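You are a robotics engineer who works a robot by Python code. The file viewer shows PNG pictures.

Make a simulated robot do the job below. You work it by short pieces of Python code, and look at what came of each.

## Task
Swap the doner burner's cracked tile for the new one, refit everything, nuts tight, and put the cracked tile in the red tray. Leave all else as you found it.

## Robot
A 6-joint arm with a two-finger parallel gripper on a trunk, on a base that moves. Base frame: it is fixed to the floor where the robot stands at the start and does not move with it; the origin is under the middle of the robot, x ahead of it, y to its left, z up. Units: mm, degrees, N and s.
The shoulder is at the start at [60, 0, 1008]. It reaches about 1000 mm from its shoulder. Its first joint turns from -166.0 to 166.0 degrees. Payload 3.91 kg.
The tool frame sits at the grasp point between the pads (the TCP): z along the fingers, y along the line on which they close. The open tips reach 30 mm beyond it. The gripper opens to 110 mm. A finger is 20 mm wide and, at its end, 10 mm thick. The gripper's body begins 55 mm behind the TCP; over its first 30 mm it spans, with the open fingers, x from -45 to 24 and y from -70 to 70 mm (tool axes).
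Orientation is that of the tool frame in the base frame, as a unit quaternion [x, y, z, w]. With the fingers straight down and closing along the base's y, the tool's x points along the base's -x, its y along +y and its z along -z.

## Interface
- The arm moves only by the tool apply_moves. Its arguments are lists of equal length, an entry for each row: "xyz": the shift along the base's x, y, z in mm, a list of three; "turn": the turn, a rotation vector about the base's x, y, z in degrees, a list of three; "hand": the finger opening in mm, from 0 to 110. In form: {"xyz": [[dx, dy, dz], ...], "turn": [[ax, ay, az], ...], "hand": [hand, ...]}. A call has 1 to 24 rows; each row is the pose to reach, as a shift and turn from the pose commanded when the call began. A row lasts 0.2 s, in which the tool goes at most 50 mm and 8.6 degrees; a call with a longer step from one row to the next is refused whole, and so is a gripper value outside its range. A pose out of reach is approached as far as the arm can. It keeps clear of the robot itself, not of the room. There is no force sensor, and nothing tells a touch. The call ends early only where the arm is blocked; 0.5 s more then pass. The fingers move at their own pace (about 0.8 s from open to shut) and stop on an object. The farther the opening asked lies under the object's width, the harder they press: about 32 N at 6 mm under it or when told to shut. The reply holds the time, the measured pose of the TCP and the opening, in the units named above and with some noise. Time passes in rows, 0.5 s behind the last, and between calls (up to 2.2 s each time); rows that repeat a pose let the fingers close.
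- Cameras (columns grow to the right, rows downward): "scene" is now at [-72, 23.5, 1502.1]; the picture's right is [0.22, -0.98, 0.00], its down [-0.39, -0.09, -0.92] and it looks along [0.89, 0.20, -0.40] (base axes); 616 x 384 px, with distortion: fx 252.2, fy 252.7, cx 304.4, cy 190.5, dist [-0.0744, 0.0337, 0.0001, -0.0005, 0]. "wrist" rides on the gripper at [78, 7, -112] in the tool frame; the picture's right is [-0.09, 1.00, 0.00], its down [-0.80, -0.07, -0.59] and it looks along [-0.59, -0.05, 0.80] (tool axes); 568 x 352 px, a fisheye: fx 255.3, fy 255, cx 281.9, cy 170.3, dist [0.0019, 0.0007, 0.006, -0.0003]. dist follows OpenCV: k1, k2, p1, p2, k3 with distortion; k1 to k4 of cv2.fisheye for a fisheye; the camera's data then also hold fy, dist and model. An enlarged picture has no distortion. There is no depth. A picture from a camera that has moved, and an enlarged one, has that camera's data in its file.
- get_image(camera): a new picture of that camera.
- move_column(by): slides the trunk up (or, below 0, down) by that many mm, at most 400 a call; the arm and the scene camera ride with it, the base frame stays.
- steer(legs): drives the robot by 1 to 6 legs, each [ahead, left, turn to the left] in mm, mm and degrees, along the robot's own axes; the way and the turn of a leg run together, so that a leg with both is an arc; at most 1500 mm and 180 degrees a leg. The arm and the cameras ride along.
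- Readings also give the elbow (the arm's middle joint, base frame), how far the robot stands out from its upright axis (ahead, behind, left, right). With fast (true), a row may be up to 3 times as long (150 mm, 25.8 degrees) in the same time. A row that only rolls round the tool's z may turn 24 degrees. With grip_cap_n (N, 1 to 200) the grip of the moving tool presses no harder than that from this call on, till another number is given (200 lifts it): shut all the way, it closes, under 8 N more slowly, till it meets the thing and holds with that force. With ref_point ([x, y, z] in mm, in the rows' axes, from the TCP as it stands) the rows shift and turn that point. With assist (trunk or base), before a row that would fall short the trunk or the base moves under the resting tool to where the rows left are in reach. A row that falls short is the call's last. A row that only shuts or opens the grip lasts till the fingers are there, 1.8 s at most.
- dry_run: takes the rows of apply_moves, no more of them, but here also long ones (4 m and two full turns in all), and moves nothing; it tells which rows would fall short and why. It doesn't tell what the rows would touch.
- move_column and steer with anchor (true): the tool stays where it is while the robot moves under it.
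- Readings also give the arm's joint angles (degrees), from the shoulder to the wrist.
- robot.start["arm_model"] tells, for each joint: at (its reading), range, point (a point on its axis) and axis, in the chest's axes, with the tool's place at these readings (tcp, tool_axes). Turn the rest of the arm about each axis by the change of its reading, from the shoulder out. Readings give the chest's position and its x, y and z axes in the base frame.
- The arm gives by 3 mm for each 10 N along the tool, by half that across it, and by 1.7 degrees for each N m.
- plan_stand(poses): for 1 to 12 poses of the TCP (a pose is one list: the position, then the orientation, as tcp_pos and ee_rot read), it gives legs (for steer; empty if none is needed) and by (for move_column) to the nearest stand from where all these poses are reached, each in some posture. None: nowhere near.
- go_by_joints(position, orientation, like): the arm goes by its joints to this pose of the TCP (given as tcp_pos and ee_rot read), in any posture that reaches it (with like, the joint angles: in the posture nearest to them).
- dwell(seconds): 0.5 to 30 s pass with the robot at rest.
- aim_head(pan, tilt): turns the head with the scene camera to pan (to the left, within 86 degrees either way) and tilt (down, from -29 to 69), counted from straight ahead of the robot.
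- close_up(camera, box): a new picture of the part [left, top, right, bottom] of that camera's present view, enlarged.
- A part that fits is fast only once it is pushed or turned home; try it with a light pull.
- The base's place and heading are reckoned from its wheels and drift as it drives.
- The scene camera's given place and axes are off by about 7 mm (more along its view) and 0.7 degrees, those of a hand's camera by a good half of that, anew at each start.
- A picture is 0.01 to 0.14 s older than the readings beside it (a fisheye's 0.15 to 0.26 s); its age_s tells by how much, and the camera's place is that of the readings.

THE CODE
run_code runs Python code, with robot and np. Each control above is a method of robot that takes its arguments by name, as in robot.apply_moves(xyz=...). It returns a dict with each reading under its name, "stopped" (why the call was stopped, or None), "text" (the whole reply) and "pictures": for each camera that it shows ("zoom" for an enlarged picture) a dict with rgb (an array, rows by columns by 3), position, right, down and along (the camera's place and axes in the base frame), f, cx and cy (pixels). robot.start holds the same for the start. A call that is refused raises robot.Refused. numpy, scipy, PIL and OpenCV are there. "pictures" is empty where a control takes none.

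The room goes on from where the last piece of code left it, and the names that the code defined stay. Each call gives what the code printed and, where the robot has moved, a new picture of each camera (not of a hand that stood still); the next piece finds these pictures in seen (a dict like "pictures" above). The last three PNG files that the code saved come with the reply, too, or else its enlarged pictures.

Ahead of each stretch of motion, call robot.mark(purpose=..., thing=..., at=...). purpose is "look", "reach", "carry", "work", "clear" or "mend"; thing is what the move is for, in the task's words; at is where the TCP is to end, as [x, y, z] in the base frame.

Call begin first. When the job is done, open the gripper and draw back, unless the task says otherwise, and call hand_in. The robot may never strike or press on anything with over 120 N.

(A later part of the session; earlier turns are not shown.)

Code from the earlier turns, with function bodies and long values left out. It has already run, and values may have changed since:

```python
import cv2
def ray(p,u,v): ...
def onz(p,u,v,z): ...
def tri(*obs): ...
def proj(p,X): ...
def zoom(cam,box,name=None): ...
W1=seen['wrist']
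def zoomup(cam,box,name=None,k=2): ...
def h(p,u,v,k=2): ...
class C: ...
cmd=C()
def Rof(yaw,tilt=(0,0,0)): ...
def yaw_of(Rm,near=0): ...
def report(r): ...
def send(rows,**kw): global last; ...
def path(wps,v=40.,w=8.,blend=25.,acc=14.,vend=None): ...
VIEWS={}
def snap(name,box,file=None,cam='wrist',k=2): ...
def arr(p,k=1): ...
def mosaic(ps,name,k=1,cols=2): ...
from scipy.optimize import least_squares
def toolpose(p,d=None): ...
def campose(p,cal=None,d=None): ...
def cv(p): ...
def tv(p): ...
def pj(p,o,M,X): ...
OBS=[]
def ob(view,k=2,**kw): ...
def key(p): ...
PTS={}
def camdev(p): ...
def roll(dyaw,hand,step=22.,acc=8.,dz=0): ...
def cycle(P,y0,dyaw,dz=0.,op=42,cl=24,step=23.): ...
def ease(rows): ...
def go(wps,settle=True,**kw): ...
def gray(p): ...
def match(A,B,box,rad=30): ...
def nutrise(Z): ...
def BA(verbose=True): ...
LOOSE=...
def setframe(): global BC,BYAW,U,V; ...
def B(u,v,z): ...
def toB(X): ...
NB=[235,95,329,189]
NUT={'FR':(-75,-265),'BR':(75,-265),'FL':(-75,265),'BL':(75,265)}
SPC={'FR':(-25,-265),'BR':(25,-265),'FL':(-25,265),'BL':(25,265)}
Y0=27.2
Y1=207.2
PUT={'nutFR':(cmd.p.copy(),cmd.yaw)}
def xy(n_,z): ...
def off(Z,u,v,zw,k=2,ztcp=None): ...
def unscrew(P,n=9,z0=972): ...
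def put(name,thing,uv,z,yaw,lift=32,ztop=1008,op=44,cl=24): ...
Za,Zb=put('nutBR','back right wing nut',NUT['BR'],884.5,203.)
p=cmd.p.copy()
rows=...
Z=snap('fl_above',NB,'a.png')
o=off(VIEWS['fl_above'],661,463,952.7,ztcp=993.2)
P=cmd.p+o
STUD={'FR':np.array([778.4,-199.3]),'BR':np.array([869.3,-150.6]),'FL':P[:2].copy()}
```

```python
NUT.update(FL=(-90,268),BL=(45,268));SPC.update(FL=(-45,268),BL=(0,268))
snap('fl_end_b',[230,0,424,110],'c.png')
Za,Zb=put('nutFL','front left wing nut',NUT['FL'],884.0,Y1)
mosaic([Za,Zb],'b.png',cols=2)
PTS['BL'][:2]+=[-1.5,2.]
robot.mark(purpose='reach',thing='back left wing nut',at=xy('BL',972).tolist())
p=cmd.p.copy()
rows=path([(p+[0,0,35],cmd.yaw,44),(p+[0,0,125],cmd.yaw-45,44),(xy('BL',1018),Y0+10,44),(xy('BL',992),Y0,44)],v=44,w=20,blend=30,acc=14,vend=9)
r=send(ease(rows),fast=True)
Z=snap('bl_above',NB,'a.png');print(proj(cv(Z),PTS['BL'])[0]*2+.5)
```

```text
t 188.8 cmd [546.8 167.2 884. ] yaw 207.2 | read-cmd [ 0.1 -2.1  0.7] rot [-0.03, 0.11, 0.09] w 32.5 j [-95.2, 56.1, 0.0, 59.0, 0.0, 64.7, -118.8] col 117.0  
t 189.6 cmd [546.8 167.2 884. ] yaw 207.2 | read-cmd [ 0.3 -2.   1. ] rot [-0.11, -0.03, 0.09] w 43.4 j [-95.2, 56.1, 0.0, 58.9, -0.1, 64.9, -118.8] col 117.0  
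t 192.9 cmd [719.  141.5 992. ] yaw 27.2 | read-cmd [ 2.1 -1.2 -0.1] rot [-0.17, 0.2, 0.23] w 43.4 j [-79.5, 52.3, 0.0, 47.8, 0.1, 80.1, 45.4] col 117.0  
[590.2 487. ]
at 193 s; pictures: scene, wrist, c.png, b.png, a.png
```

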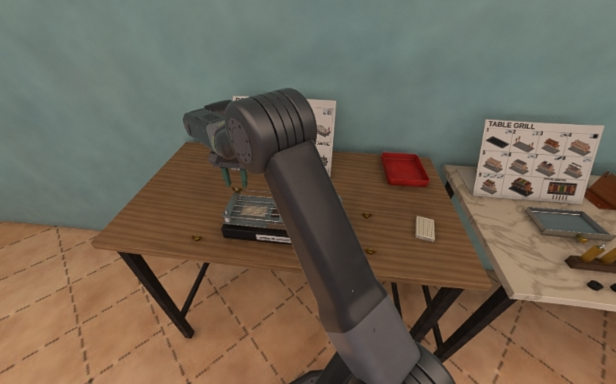

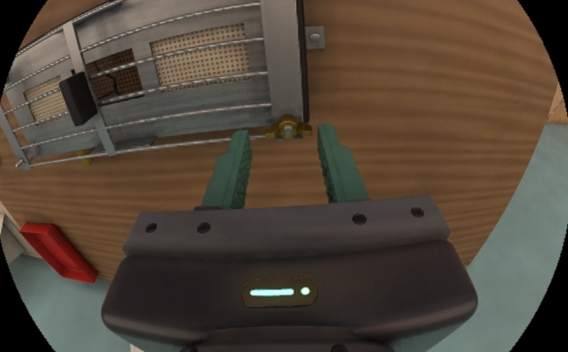

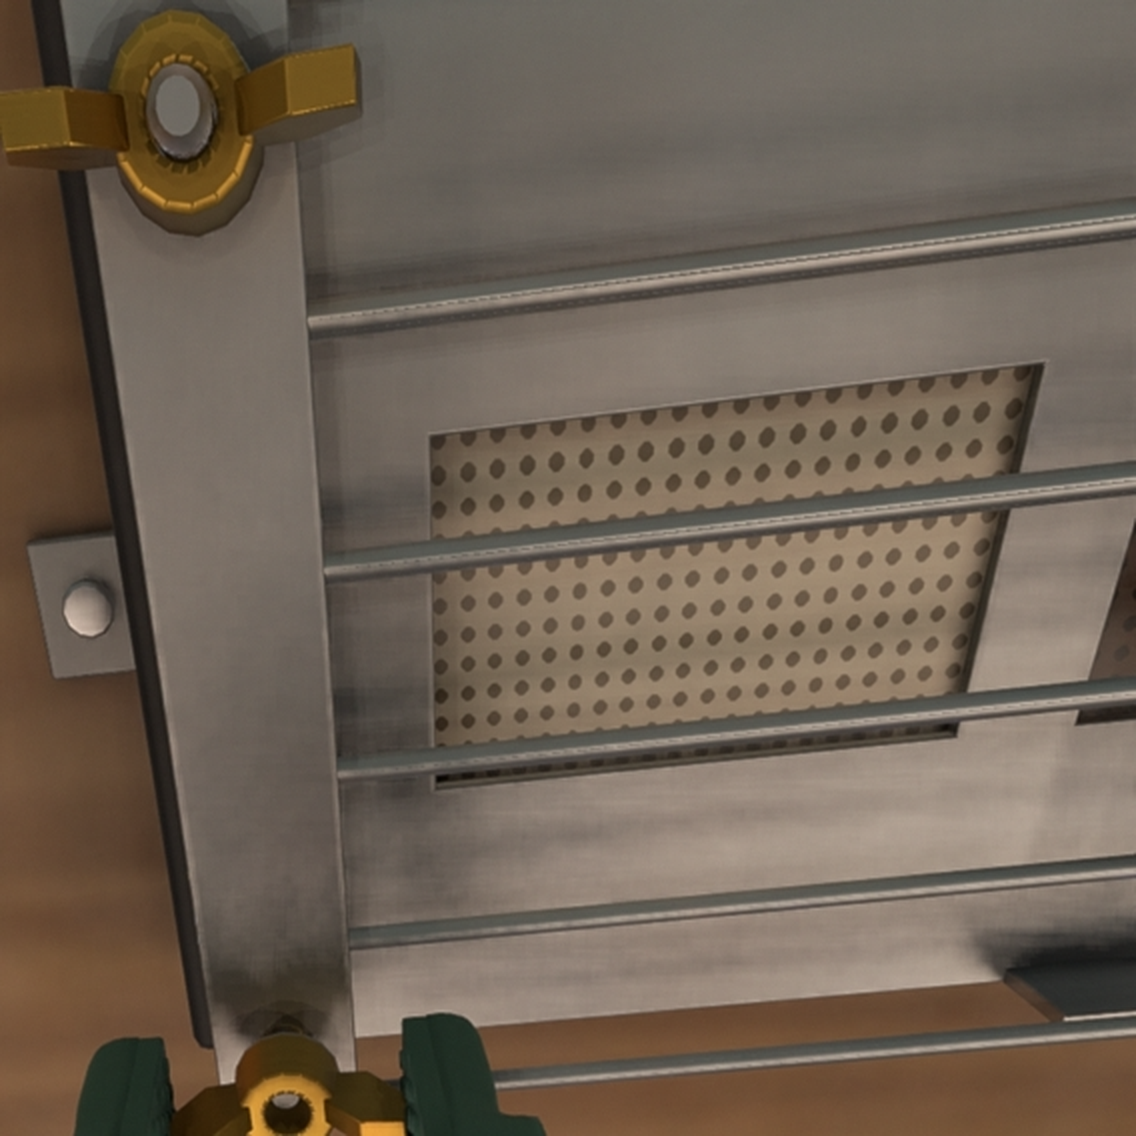

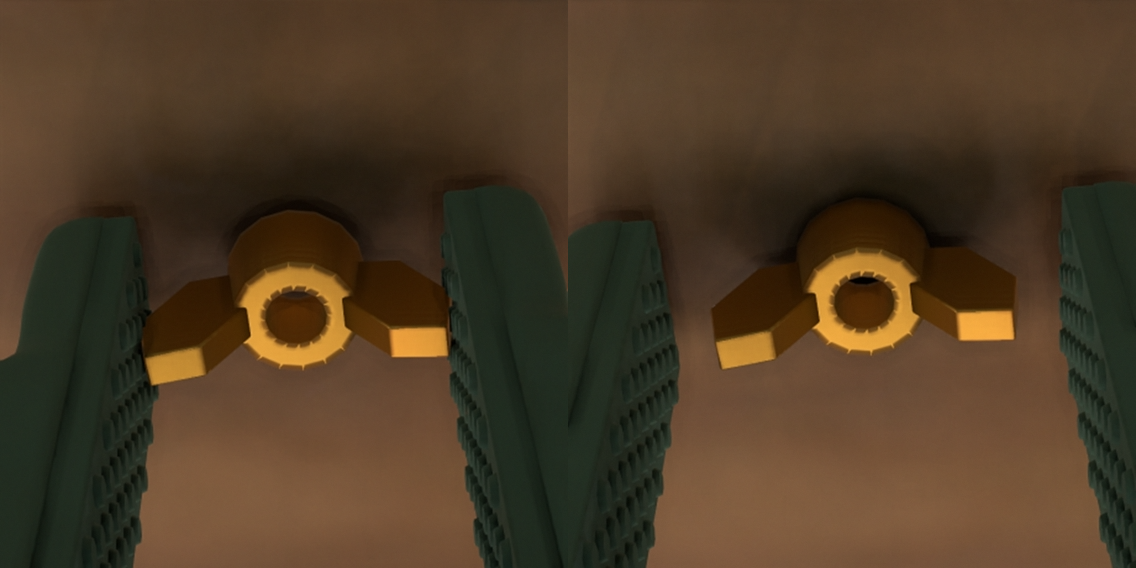

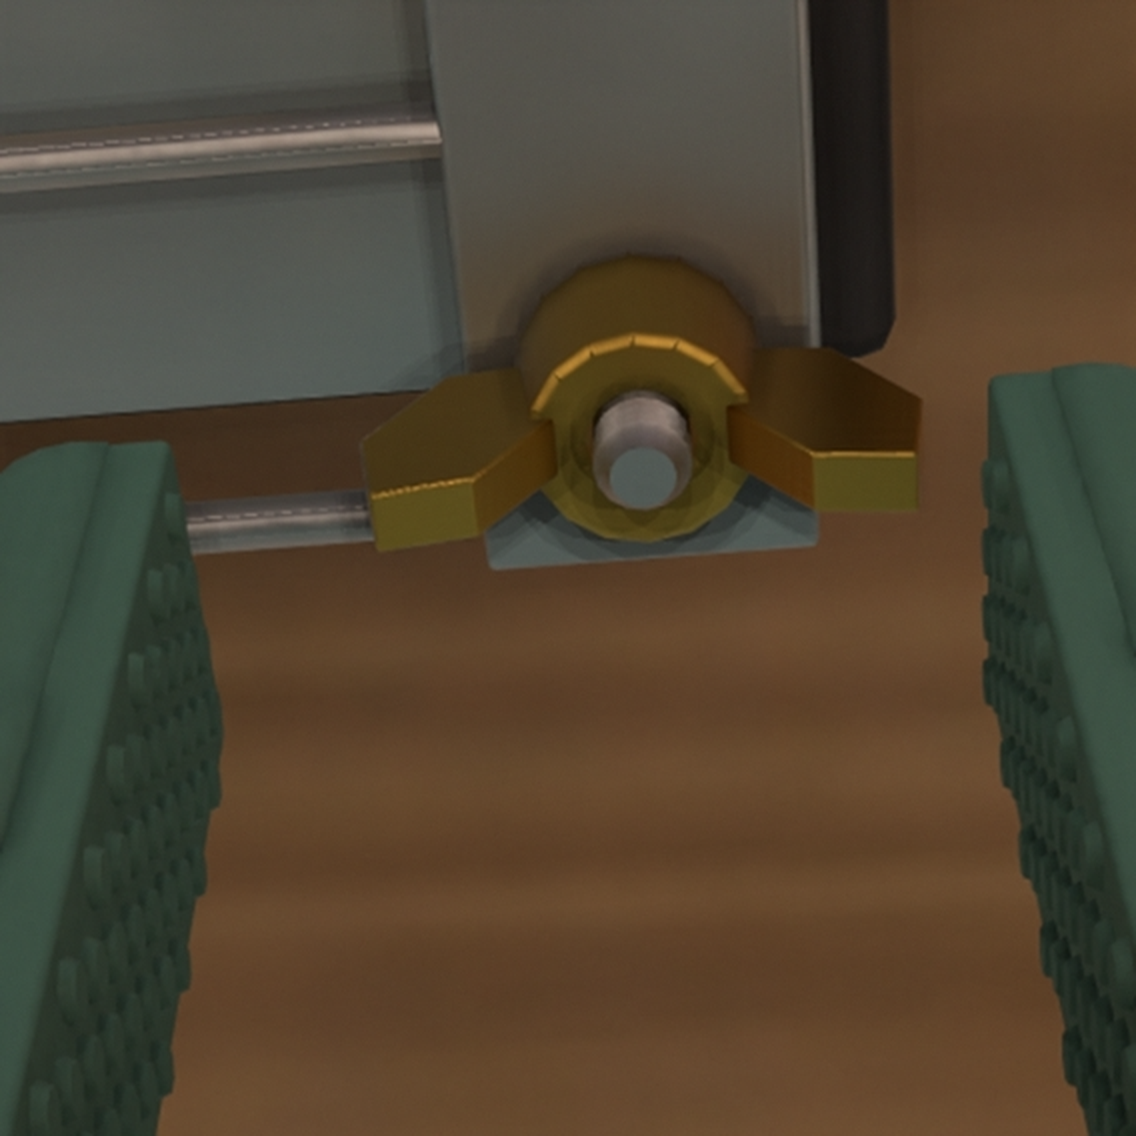

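```python
ob('bl_above',BL=(642,478))
ob('fl_end_b',BL=(177,103),boltL=(87,611),w1BL=(429,434),w1FL=(435,790),w1BR=(1047,361),w1FR=(958,737))
snap('bl_b',[140,0,334,110],'b.png')
snap('bl_c',[30,20,180,180],'c.png')
o=off(VIEWS['bl_above'],642,478,952.7,ztcp=992.5);print(o)
P=cmd.p+o;STUD['BL']=P[:2].copy()
robot.mark(purpose='work',thing='back left wing nut',at=np.r_[P[:2],976].tolist())
r=unscrew(P,z0=971.5)
mosaic([snap('bl_end',NB),snap('s_tmp',[208,162,264,212],cam='scene')],'a.png')
```

```text
[-1.5  2.7  0. ]
t 196.8 cmd [717.5 144.2 972. ] yaw 207.2 | read-cmd [ 0.3 -1.8 -0.2] rot [0.14, -0.08, 0.23] w 33.0 j [-79.8, 53.1, 0.0, 49.6, -0.1, 76.9, -134.3] col 117.0  
t 203.0 cmd [717.5 144.2 972.5] yaw 207.2 | read-cmd [ 0.9 -1.5  0.3] rot [0.08, -0.33, 0.09] w 33.0 j [-79.9, 53.2, 0.0, 49.3, -0.2, 77.3, -134.2] col 117.0  
t 208.8 cmd [717.5 144.2 973. ] yaw 207.2 | read-cmd [ 2.7 -1.8  0. ] rot [-0.06, -0.25, -0.49] w 33.0 j [-79.8, 53.2, 0.0, 49.2, -0.3, 77.3, -133.6] col 117.0  
t 214.6 cmd [717.5 144.2 973.5] yaw 207.2 | read-cmd [ 1.9 -2.9  0.5] rot [0.08, -0.33, -0.27] w 33.0 j [-79.8, 53.2, 0.0, 49.1, -0.3, 77.5, -133.6] col 117.0  
t 220.7 cmd [717.5 144.2 974. ] yaw 207.2 | read-cmd [ 1.6 -1.6  1.8] rot [0.03, 0.36, 0.34] w 33.0 j [-79.7, 53.3, 0.0, 48.8, 0.1, 78.0, -134.5] col 117.0  
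t 226.3 cmd [717.5 144.2 974.5] yaw 207.2 | read-cmd [ 3.1 -3.3  0.5] rot [0.17, -0.2, 0.09] w 33.0 j [-79.8, 53.1, 0.0, 49.1, -0.2, 77.5, -134.1] col 117.0  
t 232.2 cmd [717.5 144.2 975. ] yaw 207.2 | read-cmd [ 3.  -3.2  0. ] rot [-0.14, -0.39, 0.09] w 33.0 j [-79.9, 53.1, 0.0, 49.1, -0.3, 77.6, -134.1] col 117.0  
t 238.1 cmd [717.5 144.2 975.5] yaw 207.2 | read-cmd [ 2.6 -3.5 -0.3] rot [0.19, -0.31, 0.34] w 33.0 j [-79.8, 52.9, 0.0, 49.3, -0.2, 77.3, -134.3] col 117.0  
t 244.2 cmd [717.5 144.2 979.2] yaw 207.2 | read-cmd [ 1.4 -1.1  0.2] rot [-0.33, -0.08, 0.09] w 33.0 j [-79.9, 53.1, 0.0, 48.4, -0.2, 78.7, -134.0] col 117.0
at 244 s; pictures: scene, wrist, b.png, c.png, a.png
```

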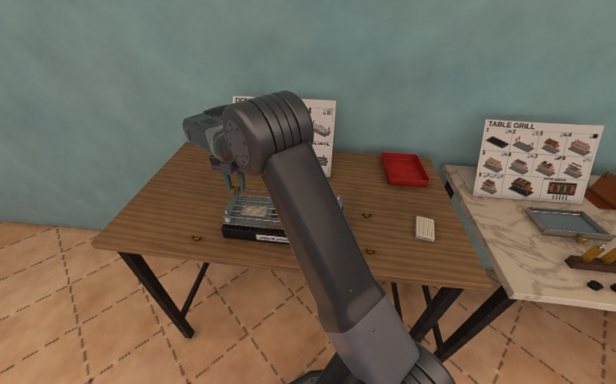

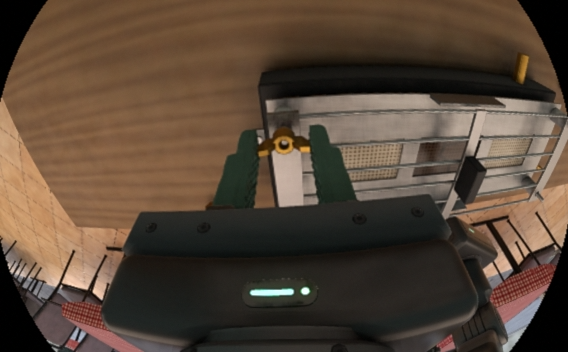

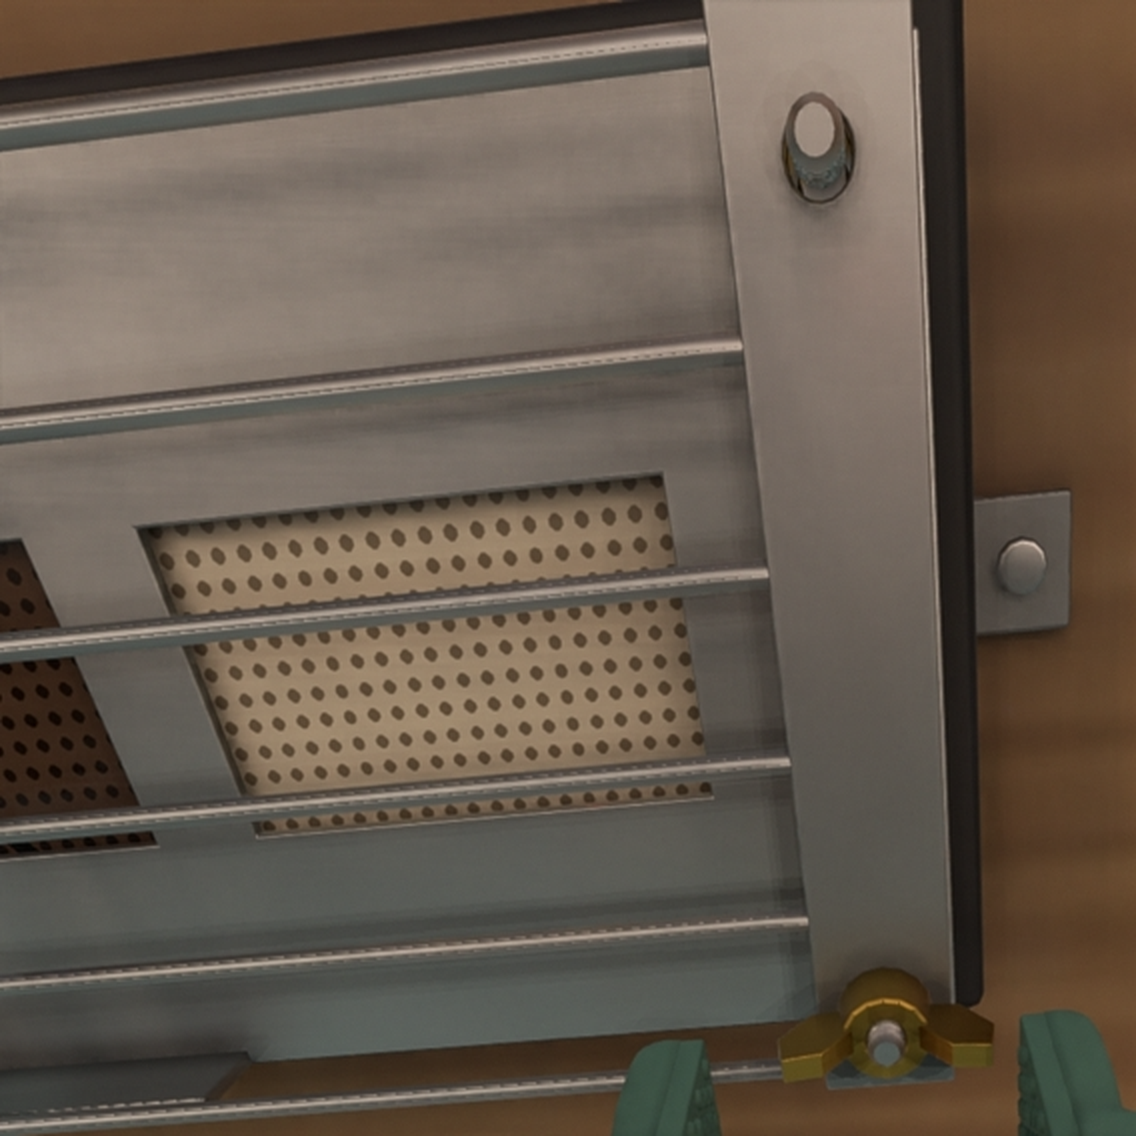

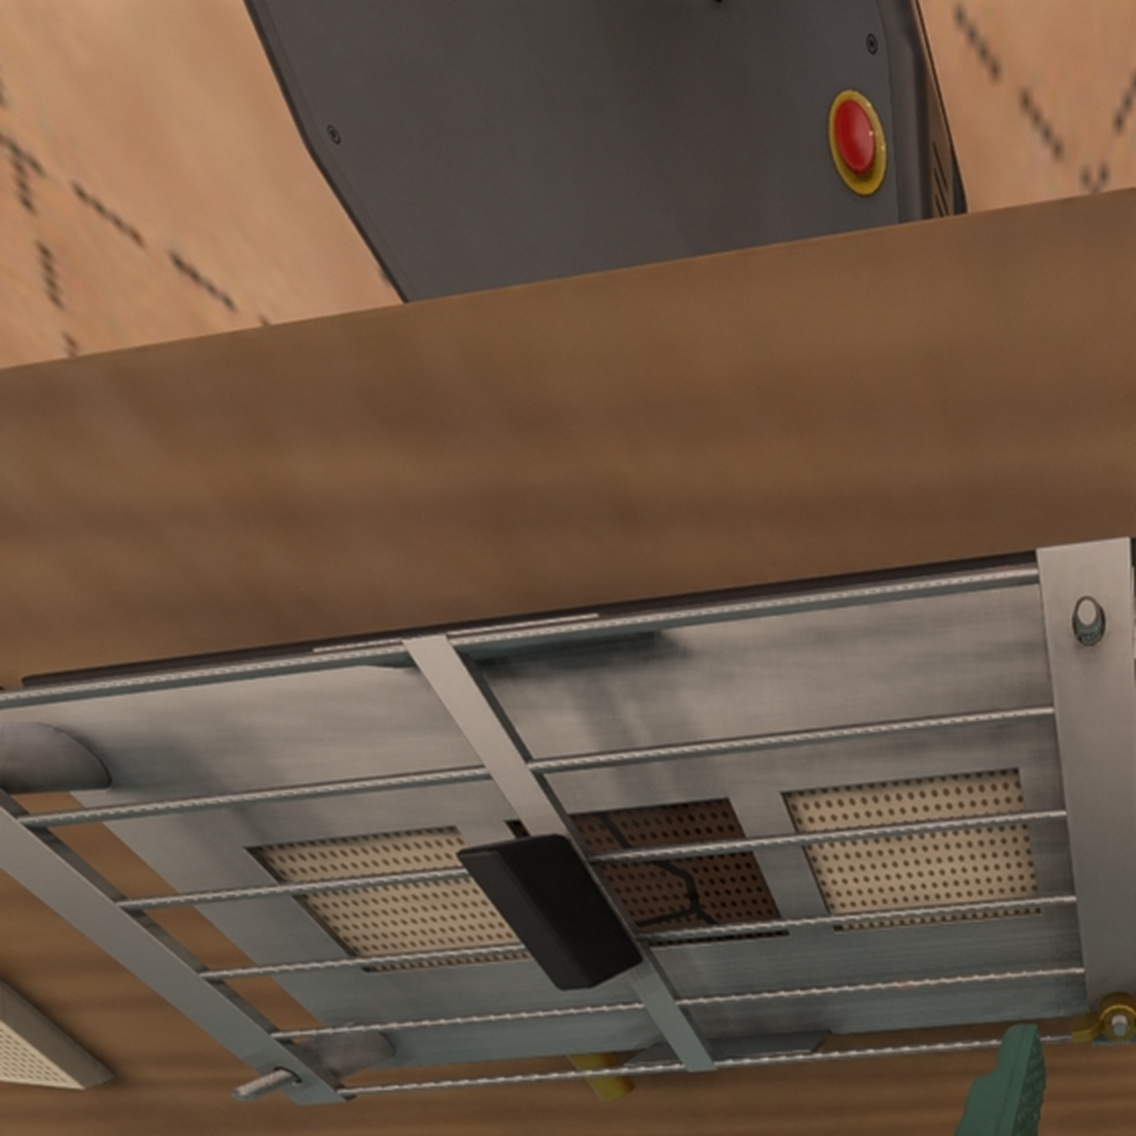

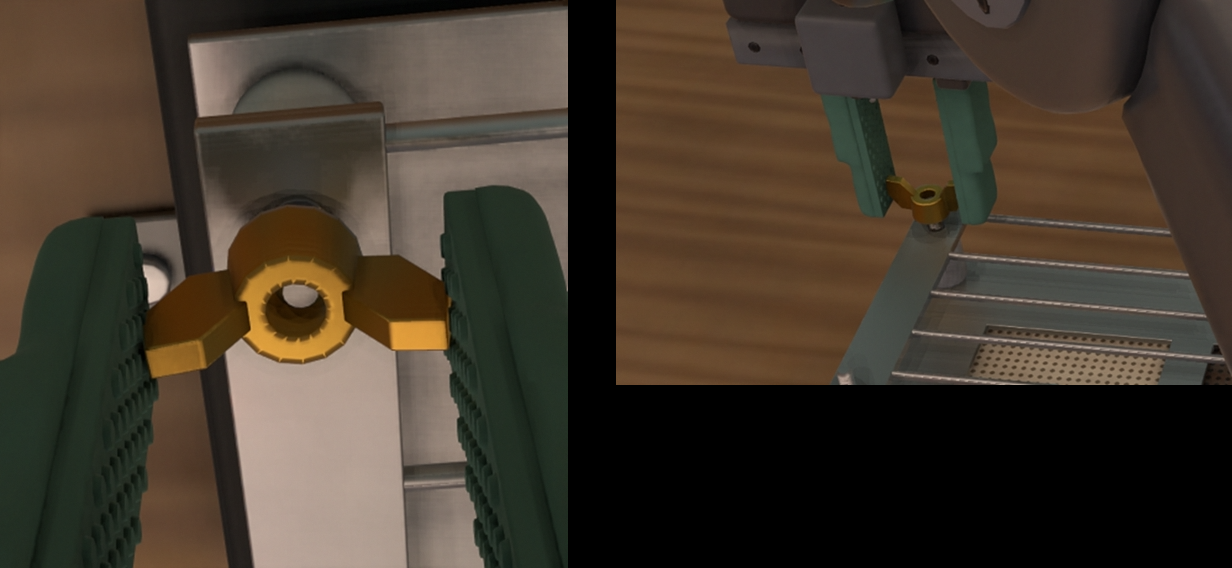

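```python
ob('bl_b',FL=(813,128),boltL=(1022,567),w1FL=(663,473),w1FR=(135,527),w1BL=(713,798),w1BR=(257,838),w2FL=(22,539),w2BL=(159,846))
ob('bl_c',BR=(240,1096),w2FL=(730,798),w2BL=(790,934),winFR=(246,848),winBR=(365,971),FL=(1087,609),w1FL=(1019,769),hFR=(458,853),hBR=(558,989),hBL=(595,986))
ob('fl_b',BR=(258,850),frameFR=(80,552),winFR=(288,650),winBR=(357,725),w2FL=(713,616),w2BL=(748,698),frameFL=(1063,465),hFR=(516,713),hBR=(570,789),hBL=(596,789))
ob('fr_540c',hBL=(378,887),hFL=(503,1028),hFR=(535,1026),BR=(1054,597),w1BL=(188,883),w2BR=(686,817),winBR=(993,776))
ob('w0wide',k=1,hFR=(424,86),hBR=(452,174),hBL=(477,172),hFL=(447,72))
OBS[:]=[o for o in OBS if not(o[0]=='w0wide')]
OBS[:]=[o for o in OBS if o[1]!='w2BR' and o[1]!='frameFL' and o[1]!='hFL' and not o[1].startswith('barFL')]
LOOSE[key(VIEWS['fl_end_b'])]=[.7,.7,.7,.15,.15,1.]
BA();setframe()
for n_ in sorted(PTS): print(n_,toB(PTS[n_]))
Za,Zb=put('nutBL','back left wing nut',NUT['BL'],884.2,Y1)
mosaic([Za,Zb],'b.png',cols=2)
```

```text
cost 50.71797242330858 cam dt [ 4.27 -2.4  -5.67] dr [-0.03  0.13 -0.07] sd [0.39 0.3  0.71 0.08 0.1  0.1 ] scene [ 0.84 -0.72 -4.35 -0.18 -0.4   0.65] fing [-0.35  0.69  0.09]
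[ 824.9 -199.  1135.5] -6.7 [-0.41  0.51  0.3   0.02  0.01  0.06] read [-1.   0.5  0.   0.   0.   0. ]
[ 783.3 -198.5 1005. ] 26.5 [-1.5   0.62 -0.72  0.04 -0.06 -0.  ] read [-1.1   0.3  -0.6  -0.11 -0.03 -0.04]
[ 780.1 -199.7  972. ] 27.2 [-2.36  1.47 -0.37 -0.01 -0.37  0.02] read [-1.7   0.   -0.2  -0.03 -0.36 -0.02]
[ 780.31 -200.    975.5 ] 207.2 [-1.1   0.99 -1.65  0.34  0.12 -1.21] read [-2.21  1.   -0.9   0.31  0.19 -0.27]
[ 804.03 -299.89  886.8 ] 207.2 [ 2.04 -2.31  0.95 -0.15  0.15  0.01] read [ 2.57 -1.71  0.1  -0.14  0.08 -0.02]
[ 870.52 -152.02  992.  ] 27.2 [ 1.73 -0.59  0.82 -0.16  0.2   0.16] read [ 2.08 -0.18  0.7  -0.17  0.2   0.09]
[628.43  92.14 992.  ] 27.2 [ 0.52 -1.66  1.54 -0.01  0.17  0.03] read [ 0.77 -2.44  1.7  -0.03  0.11 -0.13]
[719.01 141.52 992.  ] 27.2 [ 2.   -1.9   0.24 -0.23  0.18  0.28] read [ 2.09 -1.22 -0.1  -0.17  0.2   0.23]
[625.94  95.64 979.  ] 207.2 [ 1.29 -1.74  0.41 -0.02  0.11 -0.41] read [ 0.86 -1.64  1.   -0.03  0.11  0.21]
BL [719.68 142.29 951.66] [0.46 0.47 0.85]
BR [ 871.49 -151.05  951.45] [0.4  0.36 0.84]
FL [626.98  94.31 951.58] [0.42 0.47 0.84]
FR [ 778.79 -199.01  951.69] [0.36 0.33 0.8 ]
FRwingL [ 771.33 -184.84  955.  ] [0.42 0.36 0.98]
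FRwingR [ 786.09 -213.18  954.8 ] [0.46 0.35 0.97]
barFRin [ 761.7  -195.6   936.68] [0.36 0.34 0.81]
barFRout [ 771.6  -214.79  936.73] [0.38 0.35 0.82]
bolt [ 839.79 -203.47  853.73] [0.42 0.4  1.04]
boltL [658.39 146.68 853.92] [0.6  0.69 3.04]
footF [ 833.82 -217.11  850.72] [0.42 0.4  1.04]
frameFR [ 772.45 -216.62  908.7 ] [0.38 0.35 0.83]
hBL [764.21 -15.02 959.95] [0.67 0.63 0.92]
hBR [771.2  -26.99 957.71] [2.   1.56 2.02]
hFR [734.67 -41.4  960.45] [0.64 0.53 0.89]
w1BL [706.4  105.1  908.75] [0.46 0.47 0.88]
w1BR [743.51  33.71 908.9 ] [0.52 0.51 0.94]
w1FL [665.    83.73 908.96] [0.46 0.49 0.93]
w1FR [702.13  12.11 908.9 ] [0.48 0.52 0.94]
w2BL [751.44  17.78 908.83] [0.66 0.54 0.94]
w2FL [710.3   -3.27 909.07] [0.54 0.56 0.95]
w2FR [746.81 -74.34 908.89] [0.7  0.6  0.94]
w3BL [796.55 -68.96 908.92] [0.45 0.53 0.94]
w3FL [755.05 -90.14 908.87] [0.47 0.51 0.94]
winBR [ 833.42 -140.49  909.14] [0.39 0.36 0.87]
winFR [ 791.98 -161.66  908.78] [0.39 0.37 0.88]
  resid ('fl_b', 'winFR', array([-5.75, -4.47]))
  resid ('fl_b', 'w2FL', array([-1.85, -4.07]))
  resid ('fl_b', 'hBL', array([3.42, 0.24]))
  resid ('fingL48', 'f', array([ 0.97, -3.06]))
len 330.280356373196 104.3621488068959
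[749.2 -28.4   0. ] 27.363456984052217
BL [ 52.2 165.1 951.7]
BR [  52.2 -165.1  951.5]
FL [-52.2 165.1 951.6]
FR [ -52.2 -165.1  951.7]
FRwingL [ -52.3 -149.1  955. ]
FRwingR [ -52.2 -181.1  954.8]
barFRin [ -65.8 -154.3  936.7]
barFRout [ -65.8 -175.8  936.7]
bolt [  -0.1 -197.1  853.7]
boltL [ -0.2 197.2 853.9]
footF [ -11.6 -206.5  850.7]
frameFR [ -65.9 -177.9  908.7]
hBL [ 19.4   5.  959.9]
hBR [ 20.1  -8.9 957.7]
hFR [-18.9  -4.9 960.4]
w1BL [ 23.3 138.2 908.7]
w1BR [ 23.4  57.8 908.9]
w1FL [-23.3 138.3 909. ]
w1FR [-23.2  57.6 908.9]
w2BL [ 23.2  40.  908.8]
w2FL [-23.   40.2 909.1]
w2FR [-23.3 -39.7 908.9]
w3BL [ 23.4 -57.8 908.9]
w3FL [-23.2 -57.5 908.9]
winBR [  23.2 -138.3  909.1]
winFR [ -23.3 -138.   908.8]
t 246.8 cmd [666.  230.3 884.2] yaw 207.2 | read-cmd [ 1.7 -1.9  0.6] rot [-0.33, -0.08, 0.09] w 33.0 j [-85.7, 67.9, 0.0, 34.2, -0.1, 78.1, -128.2] col 117.0  
t 247.8 cmd [666.  230.3 884.2] yaw 207.2 | read-cmd [ 1.7 -2.3  0.6] rot [0.06, 0.25, -0.02] w 43.5 j [-85.6, 67.7, 0.0, 34.6, 0.3, 77.5, -128.4] col 117.0
at 248 s; pictures: scene, wrist, b.png
```

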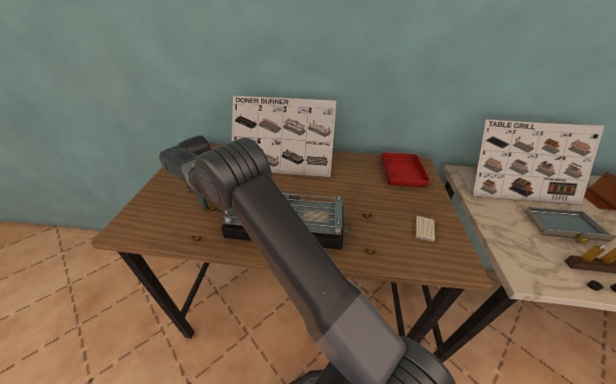

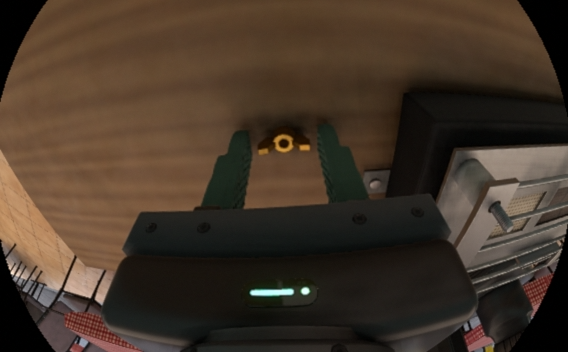

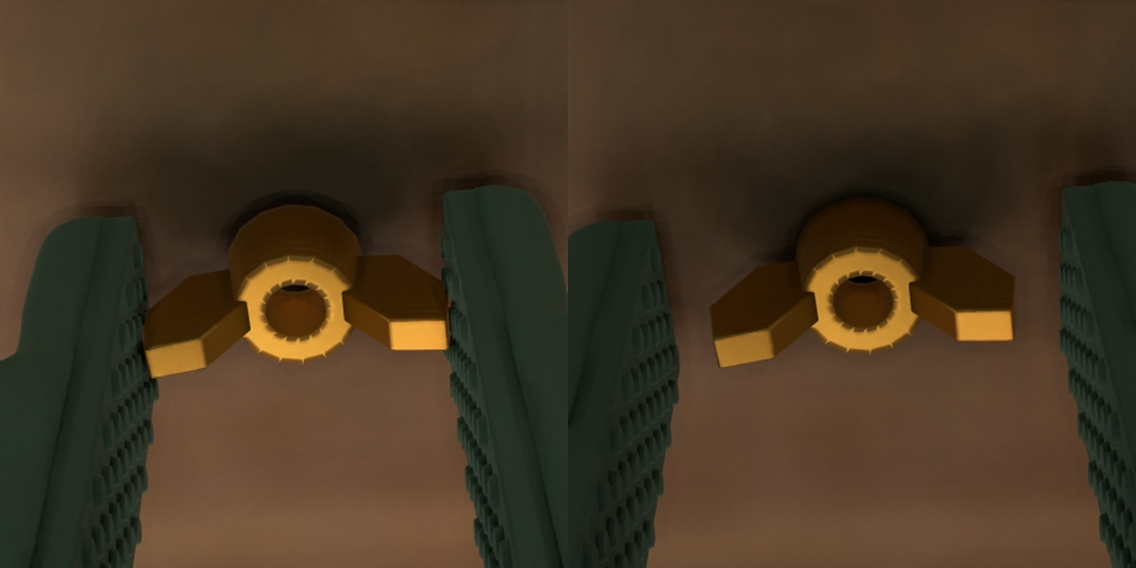

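```python
OBS[:]=[o for o in OBS if not(o[0]=='fl_b' and o[1] in('winFR','w2FL'))]
BIAS=np.array([1.5,-1.4,0.6]);cmd.p=cmd.p+BIAS
for k_ in PUT: PUT[k_]=(PUT[k_][0]+BIAS,PUT[k_][1])
Y0=27.35;Y1=Y0+180;ZT=848.8
from scipy.ndimage import map_coordinates,gaussian_filter
WIDE=dict(W1);WIDE['cam']='wrist'
def widecv():
    q=dict(WIDE);q['cmd']=(cmd.p.copy(),cmd.yaw,cmd.tilt.copy());q.pop('d',None);return cv(q)
def snapat(name,X,half=47,file=None,k=1):
    u,v=proj(widecv(),X)[0];l,t,r_,b=max(u-half,0),max(v-half,0),min(u+half,568),min(v+half,352)
    return snap(name,[l,t,r_,b],file,k=k)
def circ(X,r_,n=48,ax=None):
    a=np.linspace(0,2*np.pi,n,endpoint=False);e1,e2=(np.array([1.,0,0]),np.array([0,1.,0])) if ax is None else ax
    return X+r_*(np.outer(np.cos(a),e1)+np.outer(np.sin(a),e2))
def findcirc(Z,X,r_,rad=25,view=None,sig=1.0):
    q=view or cv(Z);E=proj(q,circ(np.array(X,float),r_));c=proj(q,X)[0]
    T=np.roll(E,-1,0)-np.roll(E,1,0);N=np.stack([T[:,1],-T[:,0]],1);N/=np.linalg.norm(N,axis=1)[:,None]
    I=Z['rgb'].astype(np.float32);gx=[gaussian_filter(I[...,k],sig,order=(0,1)) for k in range(3)];gy=[gaussian_filter(I[...,k],sig,order=(1,0)) for k in range(3)]
    def sc(D):
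        Pn=E[None]+D[:,None];co=[Pn[...,1],Pn[...,0]]
        g=np.sqrt(sum((map_coordinates(gx[k],co,order=1)*N[:,0]+map_coordinates(gy[k],co,order=1)*N[:,1])**2 for k in range(3)))
        return np.sqrt(g).mean(1)
    g=np.arange(-rad,rad+.1,1.);D=np.stack(np.meshgrid(g,g),-1).reshape(-1,2);s_=sc(D);d=D[s_.argmax()]
    g=np.arange(-1,1.01,.2);D=d+np.stack(np.meshgrid(g,g),-1).reshape(-1,2);s2=sc(D);d=D[s2.argmax()]
    return c+d,E+d,float(s2.max())
def crop(Z,c,Es=(),half=50,k=3):
    I=Z['rgb'];M=np.array([[k,0,-(c[0]-half)*k],[0,k,-(c[1]-half)*k]],float);O=cv2.warpAffine(I,M,(2*half*k,2*half*k),flags=cv2.INTER_CUBIC)
    for j,E in enumerate(Es):
        for e in np.atleast_2d(E)[::(3 if len(np.atleast_2d(E))>20 else 1)]: cv2.circle(O,tuple(int(round(t)) for t in (e-c+half)*k),1,[(255,0,0),(0,255,0),(0,120,255),(255,255,0)][j%4],-1)
    return dict(rgb=O)
robot.mark(purpose='reach',thing='guard',at=B(0,0,970).tolist())
p=cmd.p.copy()
rows=path([(p+[0,0,35],cmd.yaw,44),(p+[0,0,130],cmd.yaw-40,44),(B(0,20,1025),Y0+10,34),(B(0,0,997),Y0,32)],v=46,w=20,blend=30,acc=14,vend=9)
r=send(ease(rows),fast=True)
Z=snap('h_above',NB,'a.png',k=1)
cs=[]
for n_ in('FR','BR','FL','BL'):
    Z=snapat('h_above_'+n_,PTS[n_],half=30);c,E,s_=findcirc(Z,PTS[n_],2.,rad=20);print(n_,c,c-proj(cv(Z),PTS[n_])[0],round(s_,2),Z['f']);cs.append(crop(Z,c,[E]))
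mosaic(cs,'b.png',cols=4)
```

```text
t 251.1 cmd [749.2 -28.4 997. ] yaw 27.4 | read-cmd [-0.2  0.2 -0.1] rot [-0.03, 0.11, -0.06] w 32.6 j [-71.0, 35.0, 0.0, 78.0, 0.0, 66.9, 36.9] col 117.0  
FR [327.5 310.5] [-4.8 -2.8] 4.36 968.1
BR [310.7 267. ] [-6.  -1.6] 3.18 1503.5
FL [229.9 325.2] [0.8 3.4] 4.12 822.1
BL [250.1 283.6] [-2.  1.] 3.36 1379.1
at 251 s; pictures: scene, wrist, a.png, b.png
```

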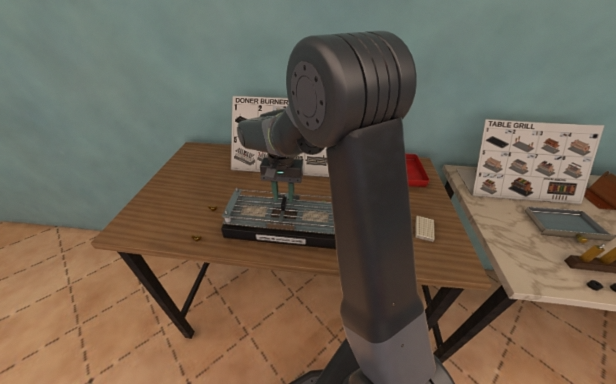

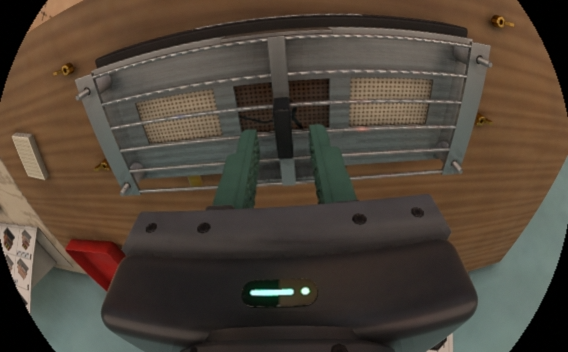

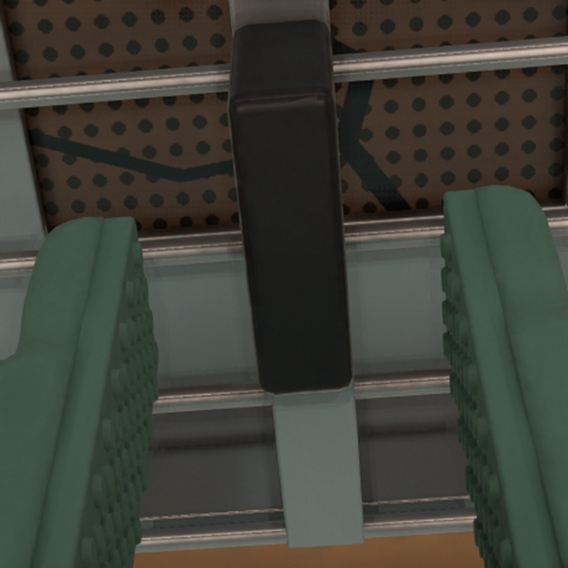

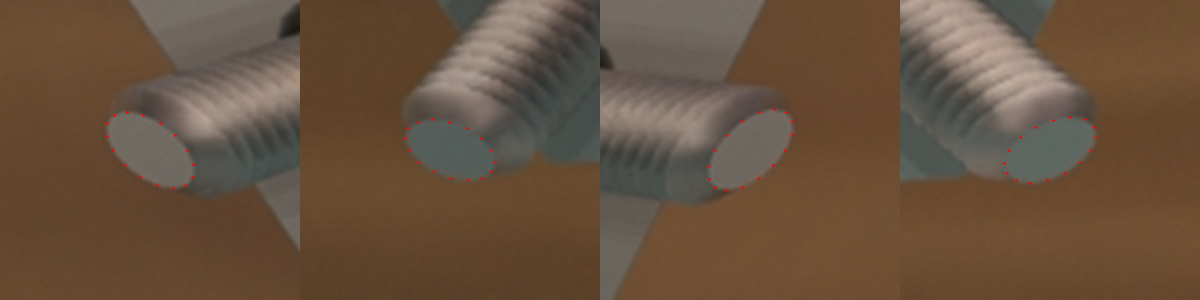

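```python
S4=('FR','BR','FL','BL')
def studs(name,which=S4,file=None,rad=22,add=False):
    out=[];cs=[]
    for n_ in which:
        Z=snapat(name+'_'+n_,PTS[n_],half=30);c,E,s_=findcirc(Z,PTS[n_],2.,rad=rad);out.append((Z,PTS[n_].copy(),c));cs.append(crop(Z,c,[E],half=40,k=2))
        if add: OBS.append((name+'_'+n_,n_,c[0],c[1]))
    if file: mosaic(cs,file,cols=len(cs))
    return out
def pnp(obs,sp=2.,sr=.3,pr=True):
    def res(d):
        o=[(pj(Z,*campose(Z,None,d),X)-c)/.7 for Z,X,c in obs]; return np.r_[np.ravel(o),d[:3]/sp,d[3:]/sr]
    so=least_squares(res,np.zeros(6));d=so.x
    for Z,X,c in obs: Z['d']=d
    if pr:
        with np.printoptions(precision=2): print('pose dev uvz',np.array([d[:3]@U,d[:3]@V,d[2]]),'rot uvz',np.array([d[3:]@U,d[3:]@V,d[5]]),'rms px',round(float(np.sqrt(np.mean((so.fun[:-6]*.7)**2))),2))
    return d
d=pnp(studs('h_above',add=True))
T=B(0,0,970)-np.r_[d[:2],0]*.7
rows=path([(T,Y0,26)],v=14,acc=8,vend=6)+[(T,Y0,3)]
r=send(rows)
Z=snap('h_grip',NB,'a.png',k=1)
G0=studs('h_grip',file='b.png',add=True);dG0=pnp(G0)
```

```text
pose dev uvz [ 0.07 -0.2  -0.29] rot uvz [ 0.12 -0.1   0.2 ] rms px 0.6
t 252.8 cmd [749.1 -28.3 970. ] yaw 27.4 | read-cmd [-1.6 -0.4  1.7] rot [-0.33, -0.08, 0.08] w 11.9 j [-71.1, 36.9, 0.0, 79.7, -0.1, 63.6, 37.0] col 117.0  
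pose dev uvz [-1.07 -2.71  1.5 ] rot uvz [ 0.84 -1.14  0.44] rms px 5.35
at 253 s; pictures: scene, wrist, a.png, b.png
```

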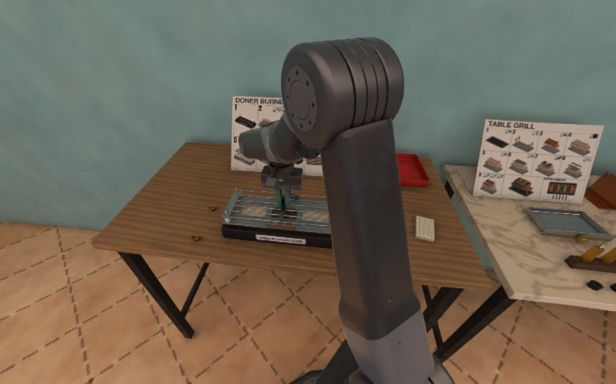

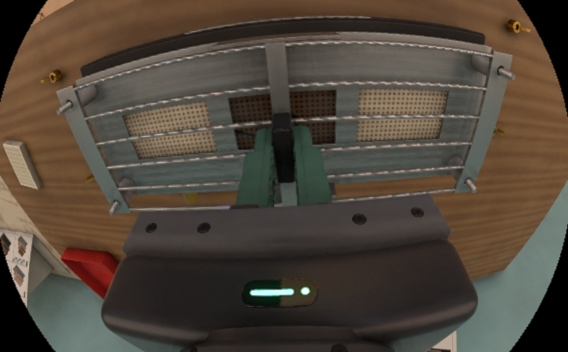

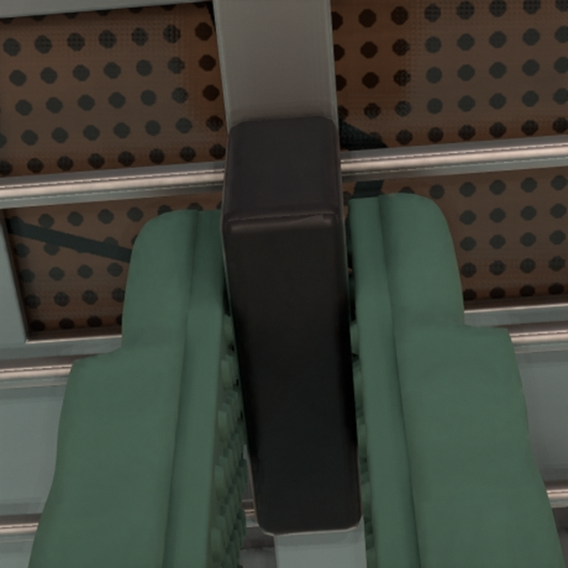

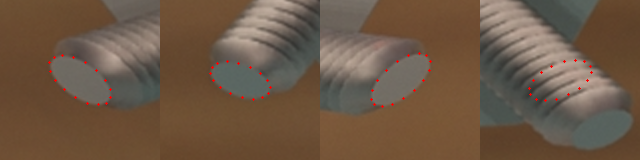

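```python
OBS[:]=[o for o in OBS if not o[0].startswith('h_grip')]
def findcirc(Z,X,r_,rad=25,view=None,sig=1.0,smooth=True,arc=None):
    q=view or cv(Z);X=np.array(X,float);E=proj(q,circ(X,r_));c=proj(q,X)[0]
    In=proj(q,np.r_[circ(X,r_*.7,16),circ(X,r_*.45,10),circ(X,r_*.2,5)])
    T=np.roll(E,-1,0)-np.roll(E,1,0);N=np.stack([T[:,1],-T[:,0]],1);N/=np.linalg.norm(N,axis=1)[:,None]
    if arc is not None: m=arc(E-c);E=E[m];N=N[m]
    I=Z['rgb'].astype(np.float32);gx=[gaussian_filter(I[...,k],sig,order=(0,1)) for k in range(3)];gy=[gaussian_filter(I[...,k],sig,order=(1,0)) for k in range(3)];G=gaussian_filter(I.mean(2),1.)
    def sc(D):
        Pn=E[None]+D[:,None];co=[Pn[...,1],Pn[...,0]]
        g=np.sqrt(sum((map_coordinates(gx[k],co,order=1)*N[:,0]+map_coordinates(gy[k],co,order=1)*N[:,1])**2 for k in range(3)))
        s_=np.sqrt(g).mean(1)
        if smooth:
            Pi=In[None]+D[:,None];s_=s_-.35*np.maximum(map_coordinates(G,[Pi[...,1],Pi[...,0]],order=1).std(1)-2,0)
        return s_
    g=np.arange(-rad,rad+.1,1.);D=np.stack(np.meshgrid(g,g),-1).reshape(-1,2);s_=sc(D);d=D[s_.argmax()]
    g=np.arange(-1,1.01,.2);D=d+np.stack(np.meshgrid(g,g),-1).reshape(-1,2);s2=sc(D);d=D[s2.argmax()]
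    return c+d,E+d,float(s2.max())
G0=studs('h_grip',file='b.png',add=True,rad=30);dG0=pnp(G0)
# the guard's holes, as seen in the hand
cs=[];HOLE0={}
for n_ in S4:
    X=xy(n_,936.7);Z=snapat('hole0_'+n_,X,half=30);Z['d']=dG0;HOLE0[n_]=Z;c=proj(cv(Z),X)[0];cs.append(crop(Z,c,[proj(cv(Z),circ(X,3.8))],half=70,k=2))
mosaic(cs,'a.png',cols=4)
GW0=robot.get_image(camera='wrist')['pictures']['wrist']
```

```text
pose dev uvz [-0.83 -0.44  0.28] rot uvz [-0.11  0.06  0.21] rms px 0.64
at 253 s; pictures: b.png, a.png
```

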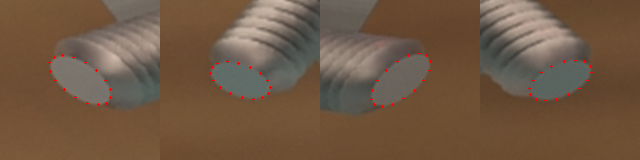

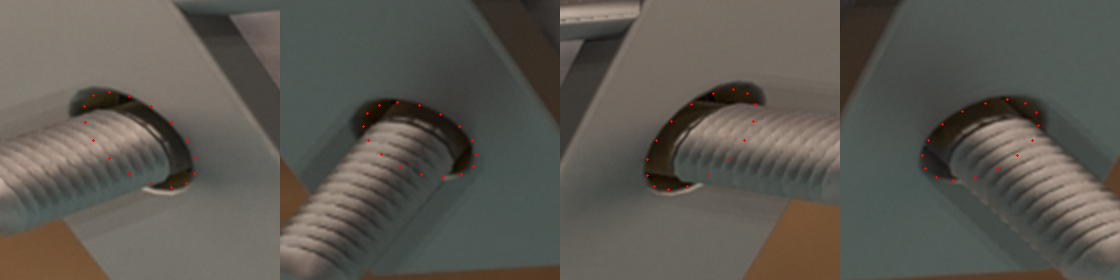

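```python
print('pipe end',toB(onz(*h(cv(VIEWS['fr_540c']),872,368),872)))
robot.mark(purpose='carry',thing='guard',at=B(192,20,885.5).tolist())
p=cmd.p.copy()
r=go([(p+[0,0,32],Y0,3)],v=10,acc=4,vend=6)
def toolpt(Z0,X):
    P,Rt=toolpose(Z0);return Rt.inv().apply(X-P)
HT={n_:toolpt(G0[0][0],xy(n_,936.7)) for n_ in S4}   # hole centres in the tool frame at the grip
def holes(name,HT,r_=4.2,file=None,rad=25):
    out={};cs=[]
    for n_ in HT:
        u,v=proj(tv(WIDE),HT[n_])[0];Z=snap(name+'_'+n_,[max(u-30,0),max(v-30,0),min(u+30,568),v+30])
        c,E,s_=findcirc(Z,HT[n_],r_,rad=rad,view=tv(Z),smooth=False);out[n_]=(Z,c);cs.append(crop(Z,c,[E],half=70,k=2))
        print(n_,'px shift',c-proj(tv(Z),HT[n_])[0],round(s_,2),end='; ')
    print()
    if file: mosaic(cs,file,cols=len(cs))
    return out
H1=holes('g_up',HT,file='a.png')
```

```text
pipe end [ 111.7 -121.1  872. ]
t 254.2 cmd [ 749.1  -28.3 1002. ] yaw 27.4 | read-cmd [ 0.9 -0.6  0. ] rot [-0.45, -0.11, 0.08] w 11.9 j [-71.1, 34.8, 0.0, 77.3, -0.1, 68.1, 37.0] col 117.0  
FR px shift [-4.  -0.2] 4.45; BR px shift [-3.8  1. ] 3.74; FL px shift [ 0.4 -2.6] 4.58; BL px shift [ 0.8 -0.8] 3.88;
at 254 s; pictures: scene, wrist, a.png
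```

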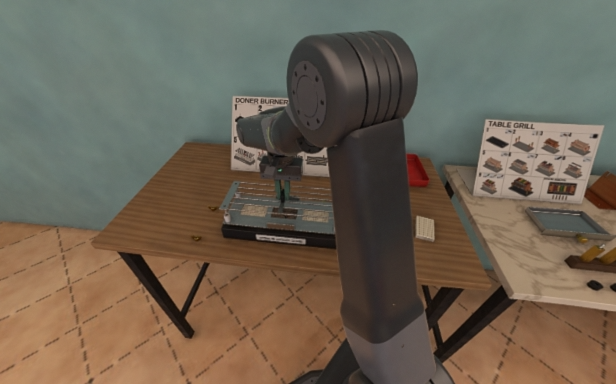

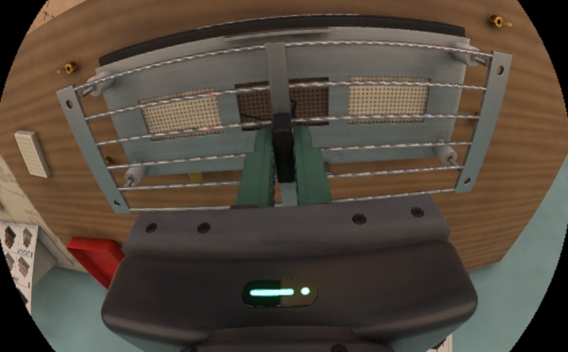

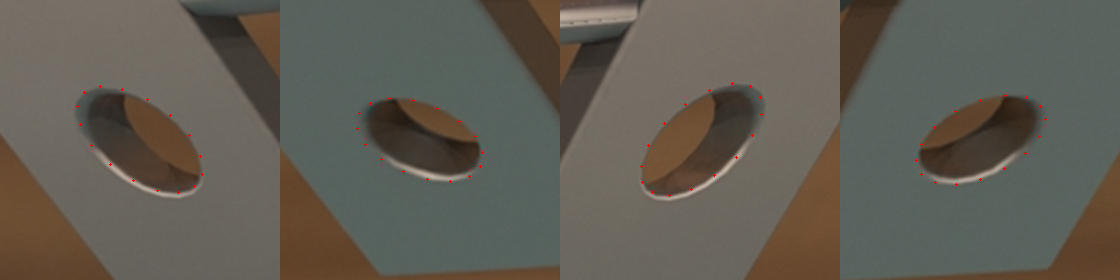

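```python
GP=(189,20)
r=go([(B(*GP,1006),Y0,3),(B(*GP,885.6),Y0,3)],v=32,acc=9,vend=6,blend=16)
H2=holes('g_set',HT,file='a.png')
snap('s_tmp',[215,150,355,240],'b.png',cam='scene',k=1)
```

```text
t 258.1 cmd [907.9  76.3 885.6] yaw 27.4 | read-cmd [-2.1 -0.1  1.5] rot [-0.22, -0.05, 0.08] w 11.9 j [-63.0, 64.0, 0.0, 42.3, 0.0, 73.7, 28.9] col 117.0  
FR px shift [-5.6  1.8] 4.69; BR px shift [-3.2  2.2] 4.28; FL px shift [ 1.4 -3.6] 4.93; BL px shift [ 1.8 -2.6] 4.51;
at 258 s; pictures: scene, wrist, a.png, b.png
```

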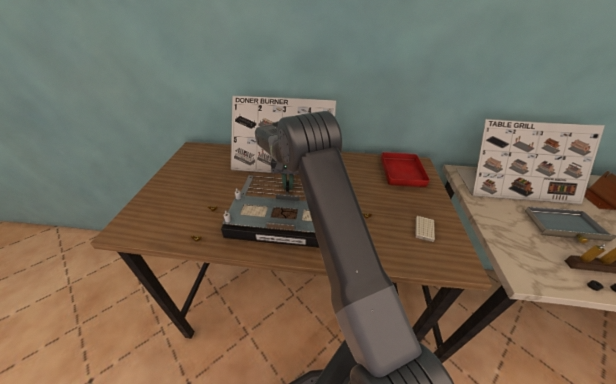

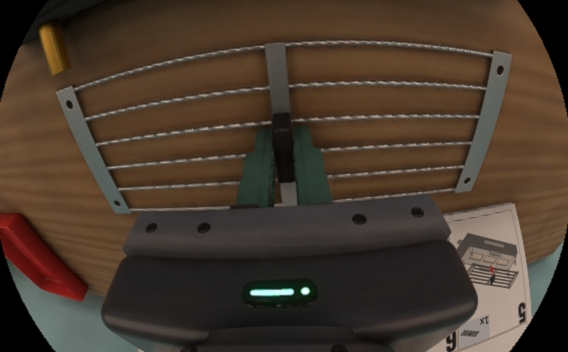

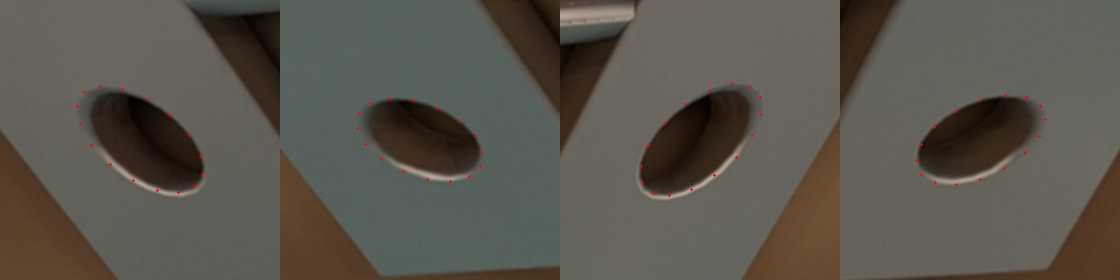

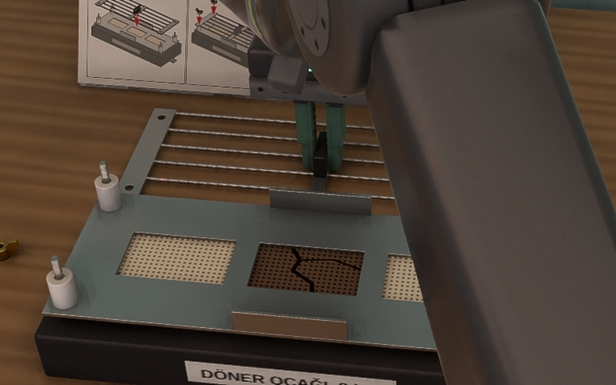

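```python
PUT['guard']=(cmd.p.copy(),cmd.yaw)
robot.mark(purpose='clear',thing='guard',at=(cmd.p+[0,0,40]).tolist())
send([(cmd.p,Y0,34)])
def hop(T,yaw,hand,ztop,up=30,v=44,extra=(),vend=7,fast=False,w=8.):
    p=cmd.p.copy()
    wps=[(np.r_[p[:2],max(ztop,p[2]+10)],cmd.yaw,cmd.hand)]+list(extra)+[(np.r_[T[:2],ztop],yaw,hand),(T,yaw,hand)]
    return path(wps,v=v,acc=12,vend=vend,blend=18,w=w)
T=xy('BL',946)
robot.mark(purpose='reach',thing='back left spacer',at=T.tolist())
r=send(hop(T,Y0,34,1005)+[(T,Y0,8)])
Z=snap('spBL_grip',NB,'a.png',k=1)
```

```text
t 259.3 cmd [907.9  76.3 885.6] yaw 27.4 | read-cmd [-1.1  0.7 -0.6] rot [-0.25, 0.06, 0.08] w 33.5 j [-63.0, 64.2, 0.0, 42.2, 0.0, 73.8, 28.9] col 117.0  
t 262.8 cmd [719.7 142.3 946. ] yaw 27.4 | read-cmd [-2.7 -1.3 -0.2] rot [-0.36, 0.03, 0.08] w 16.1 j [-79.9, 54.7, 0.0, 50.9, 0.0, 74.6, 45.8] col 117.0
at 263 s; pictures: scene, wrist, a.png
```

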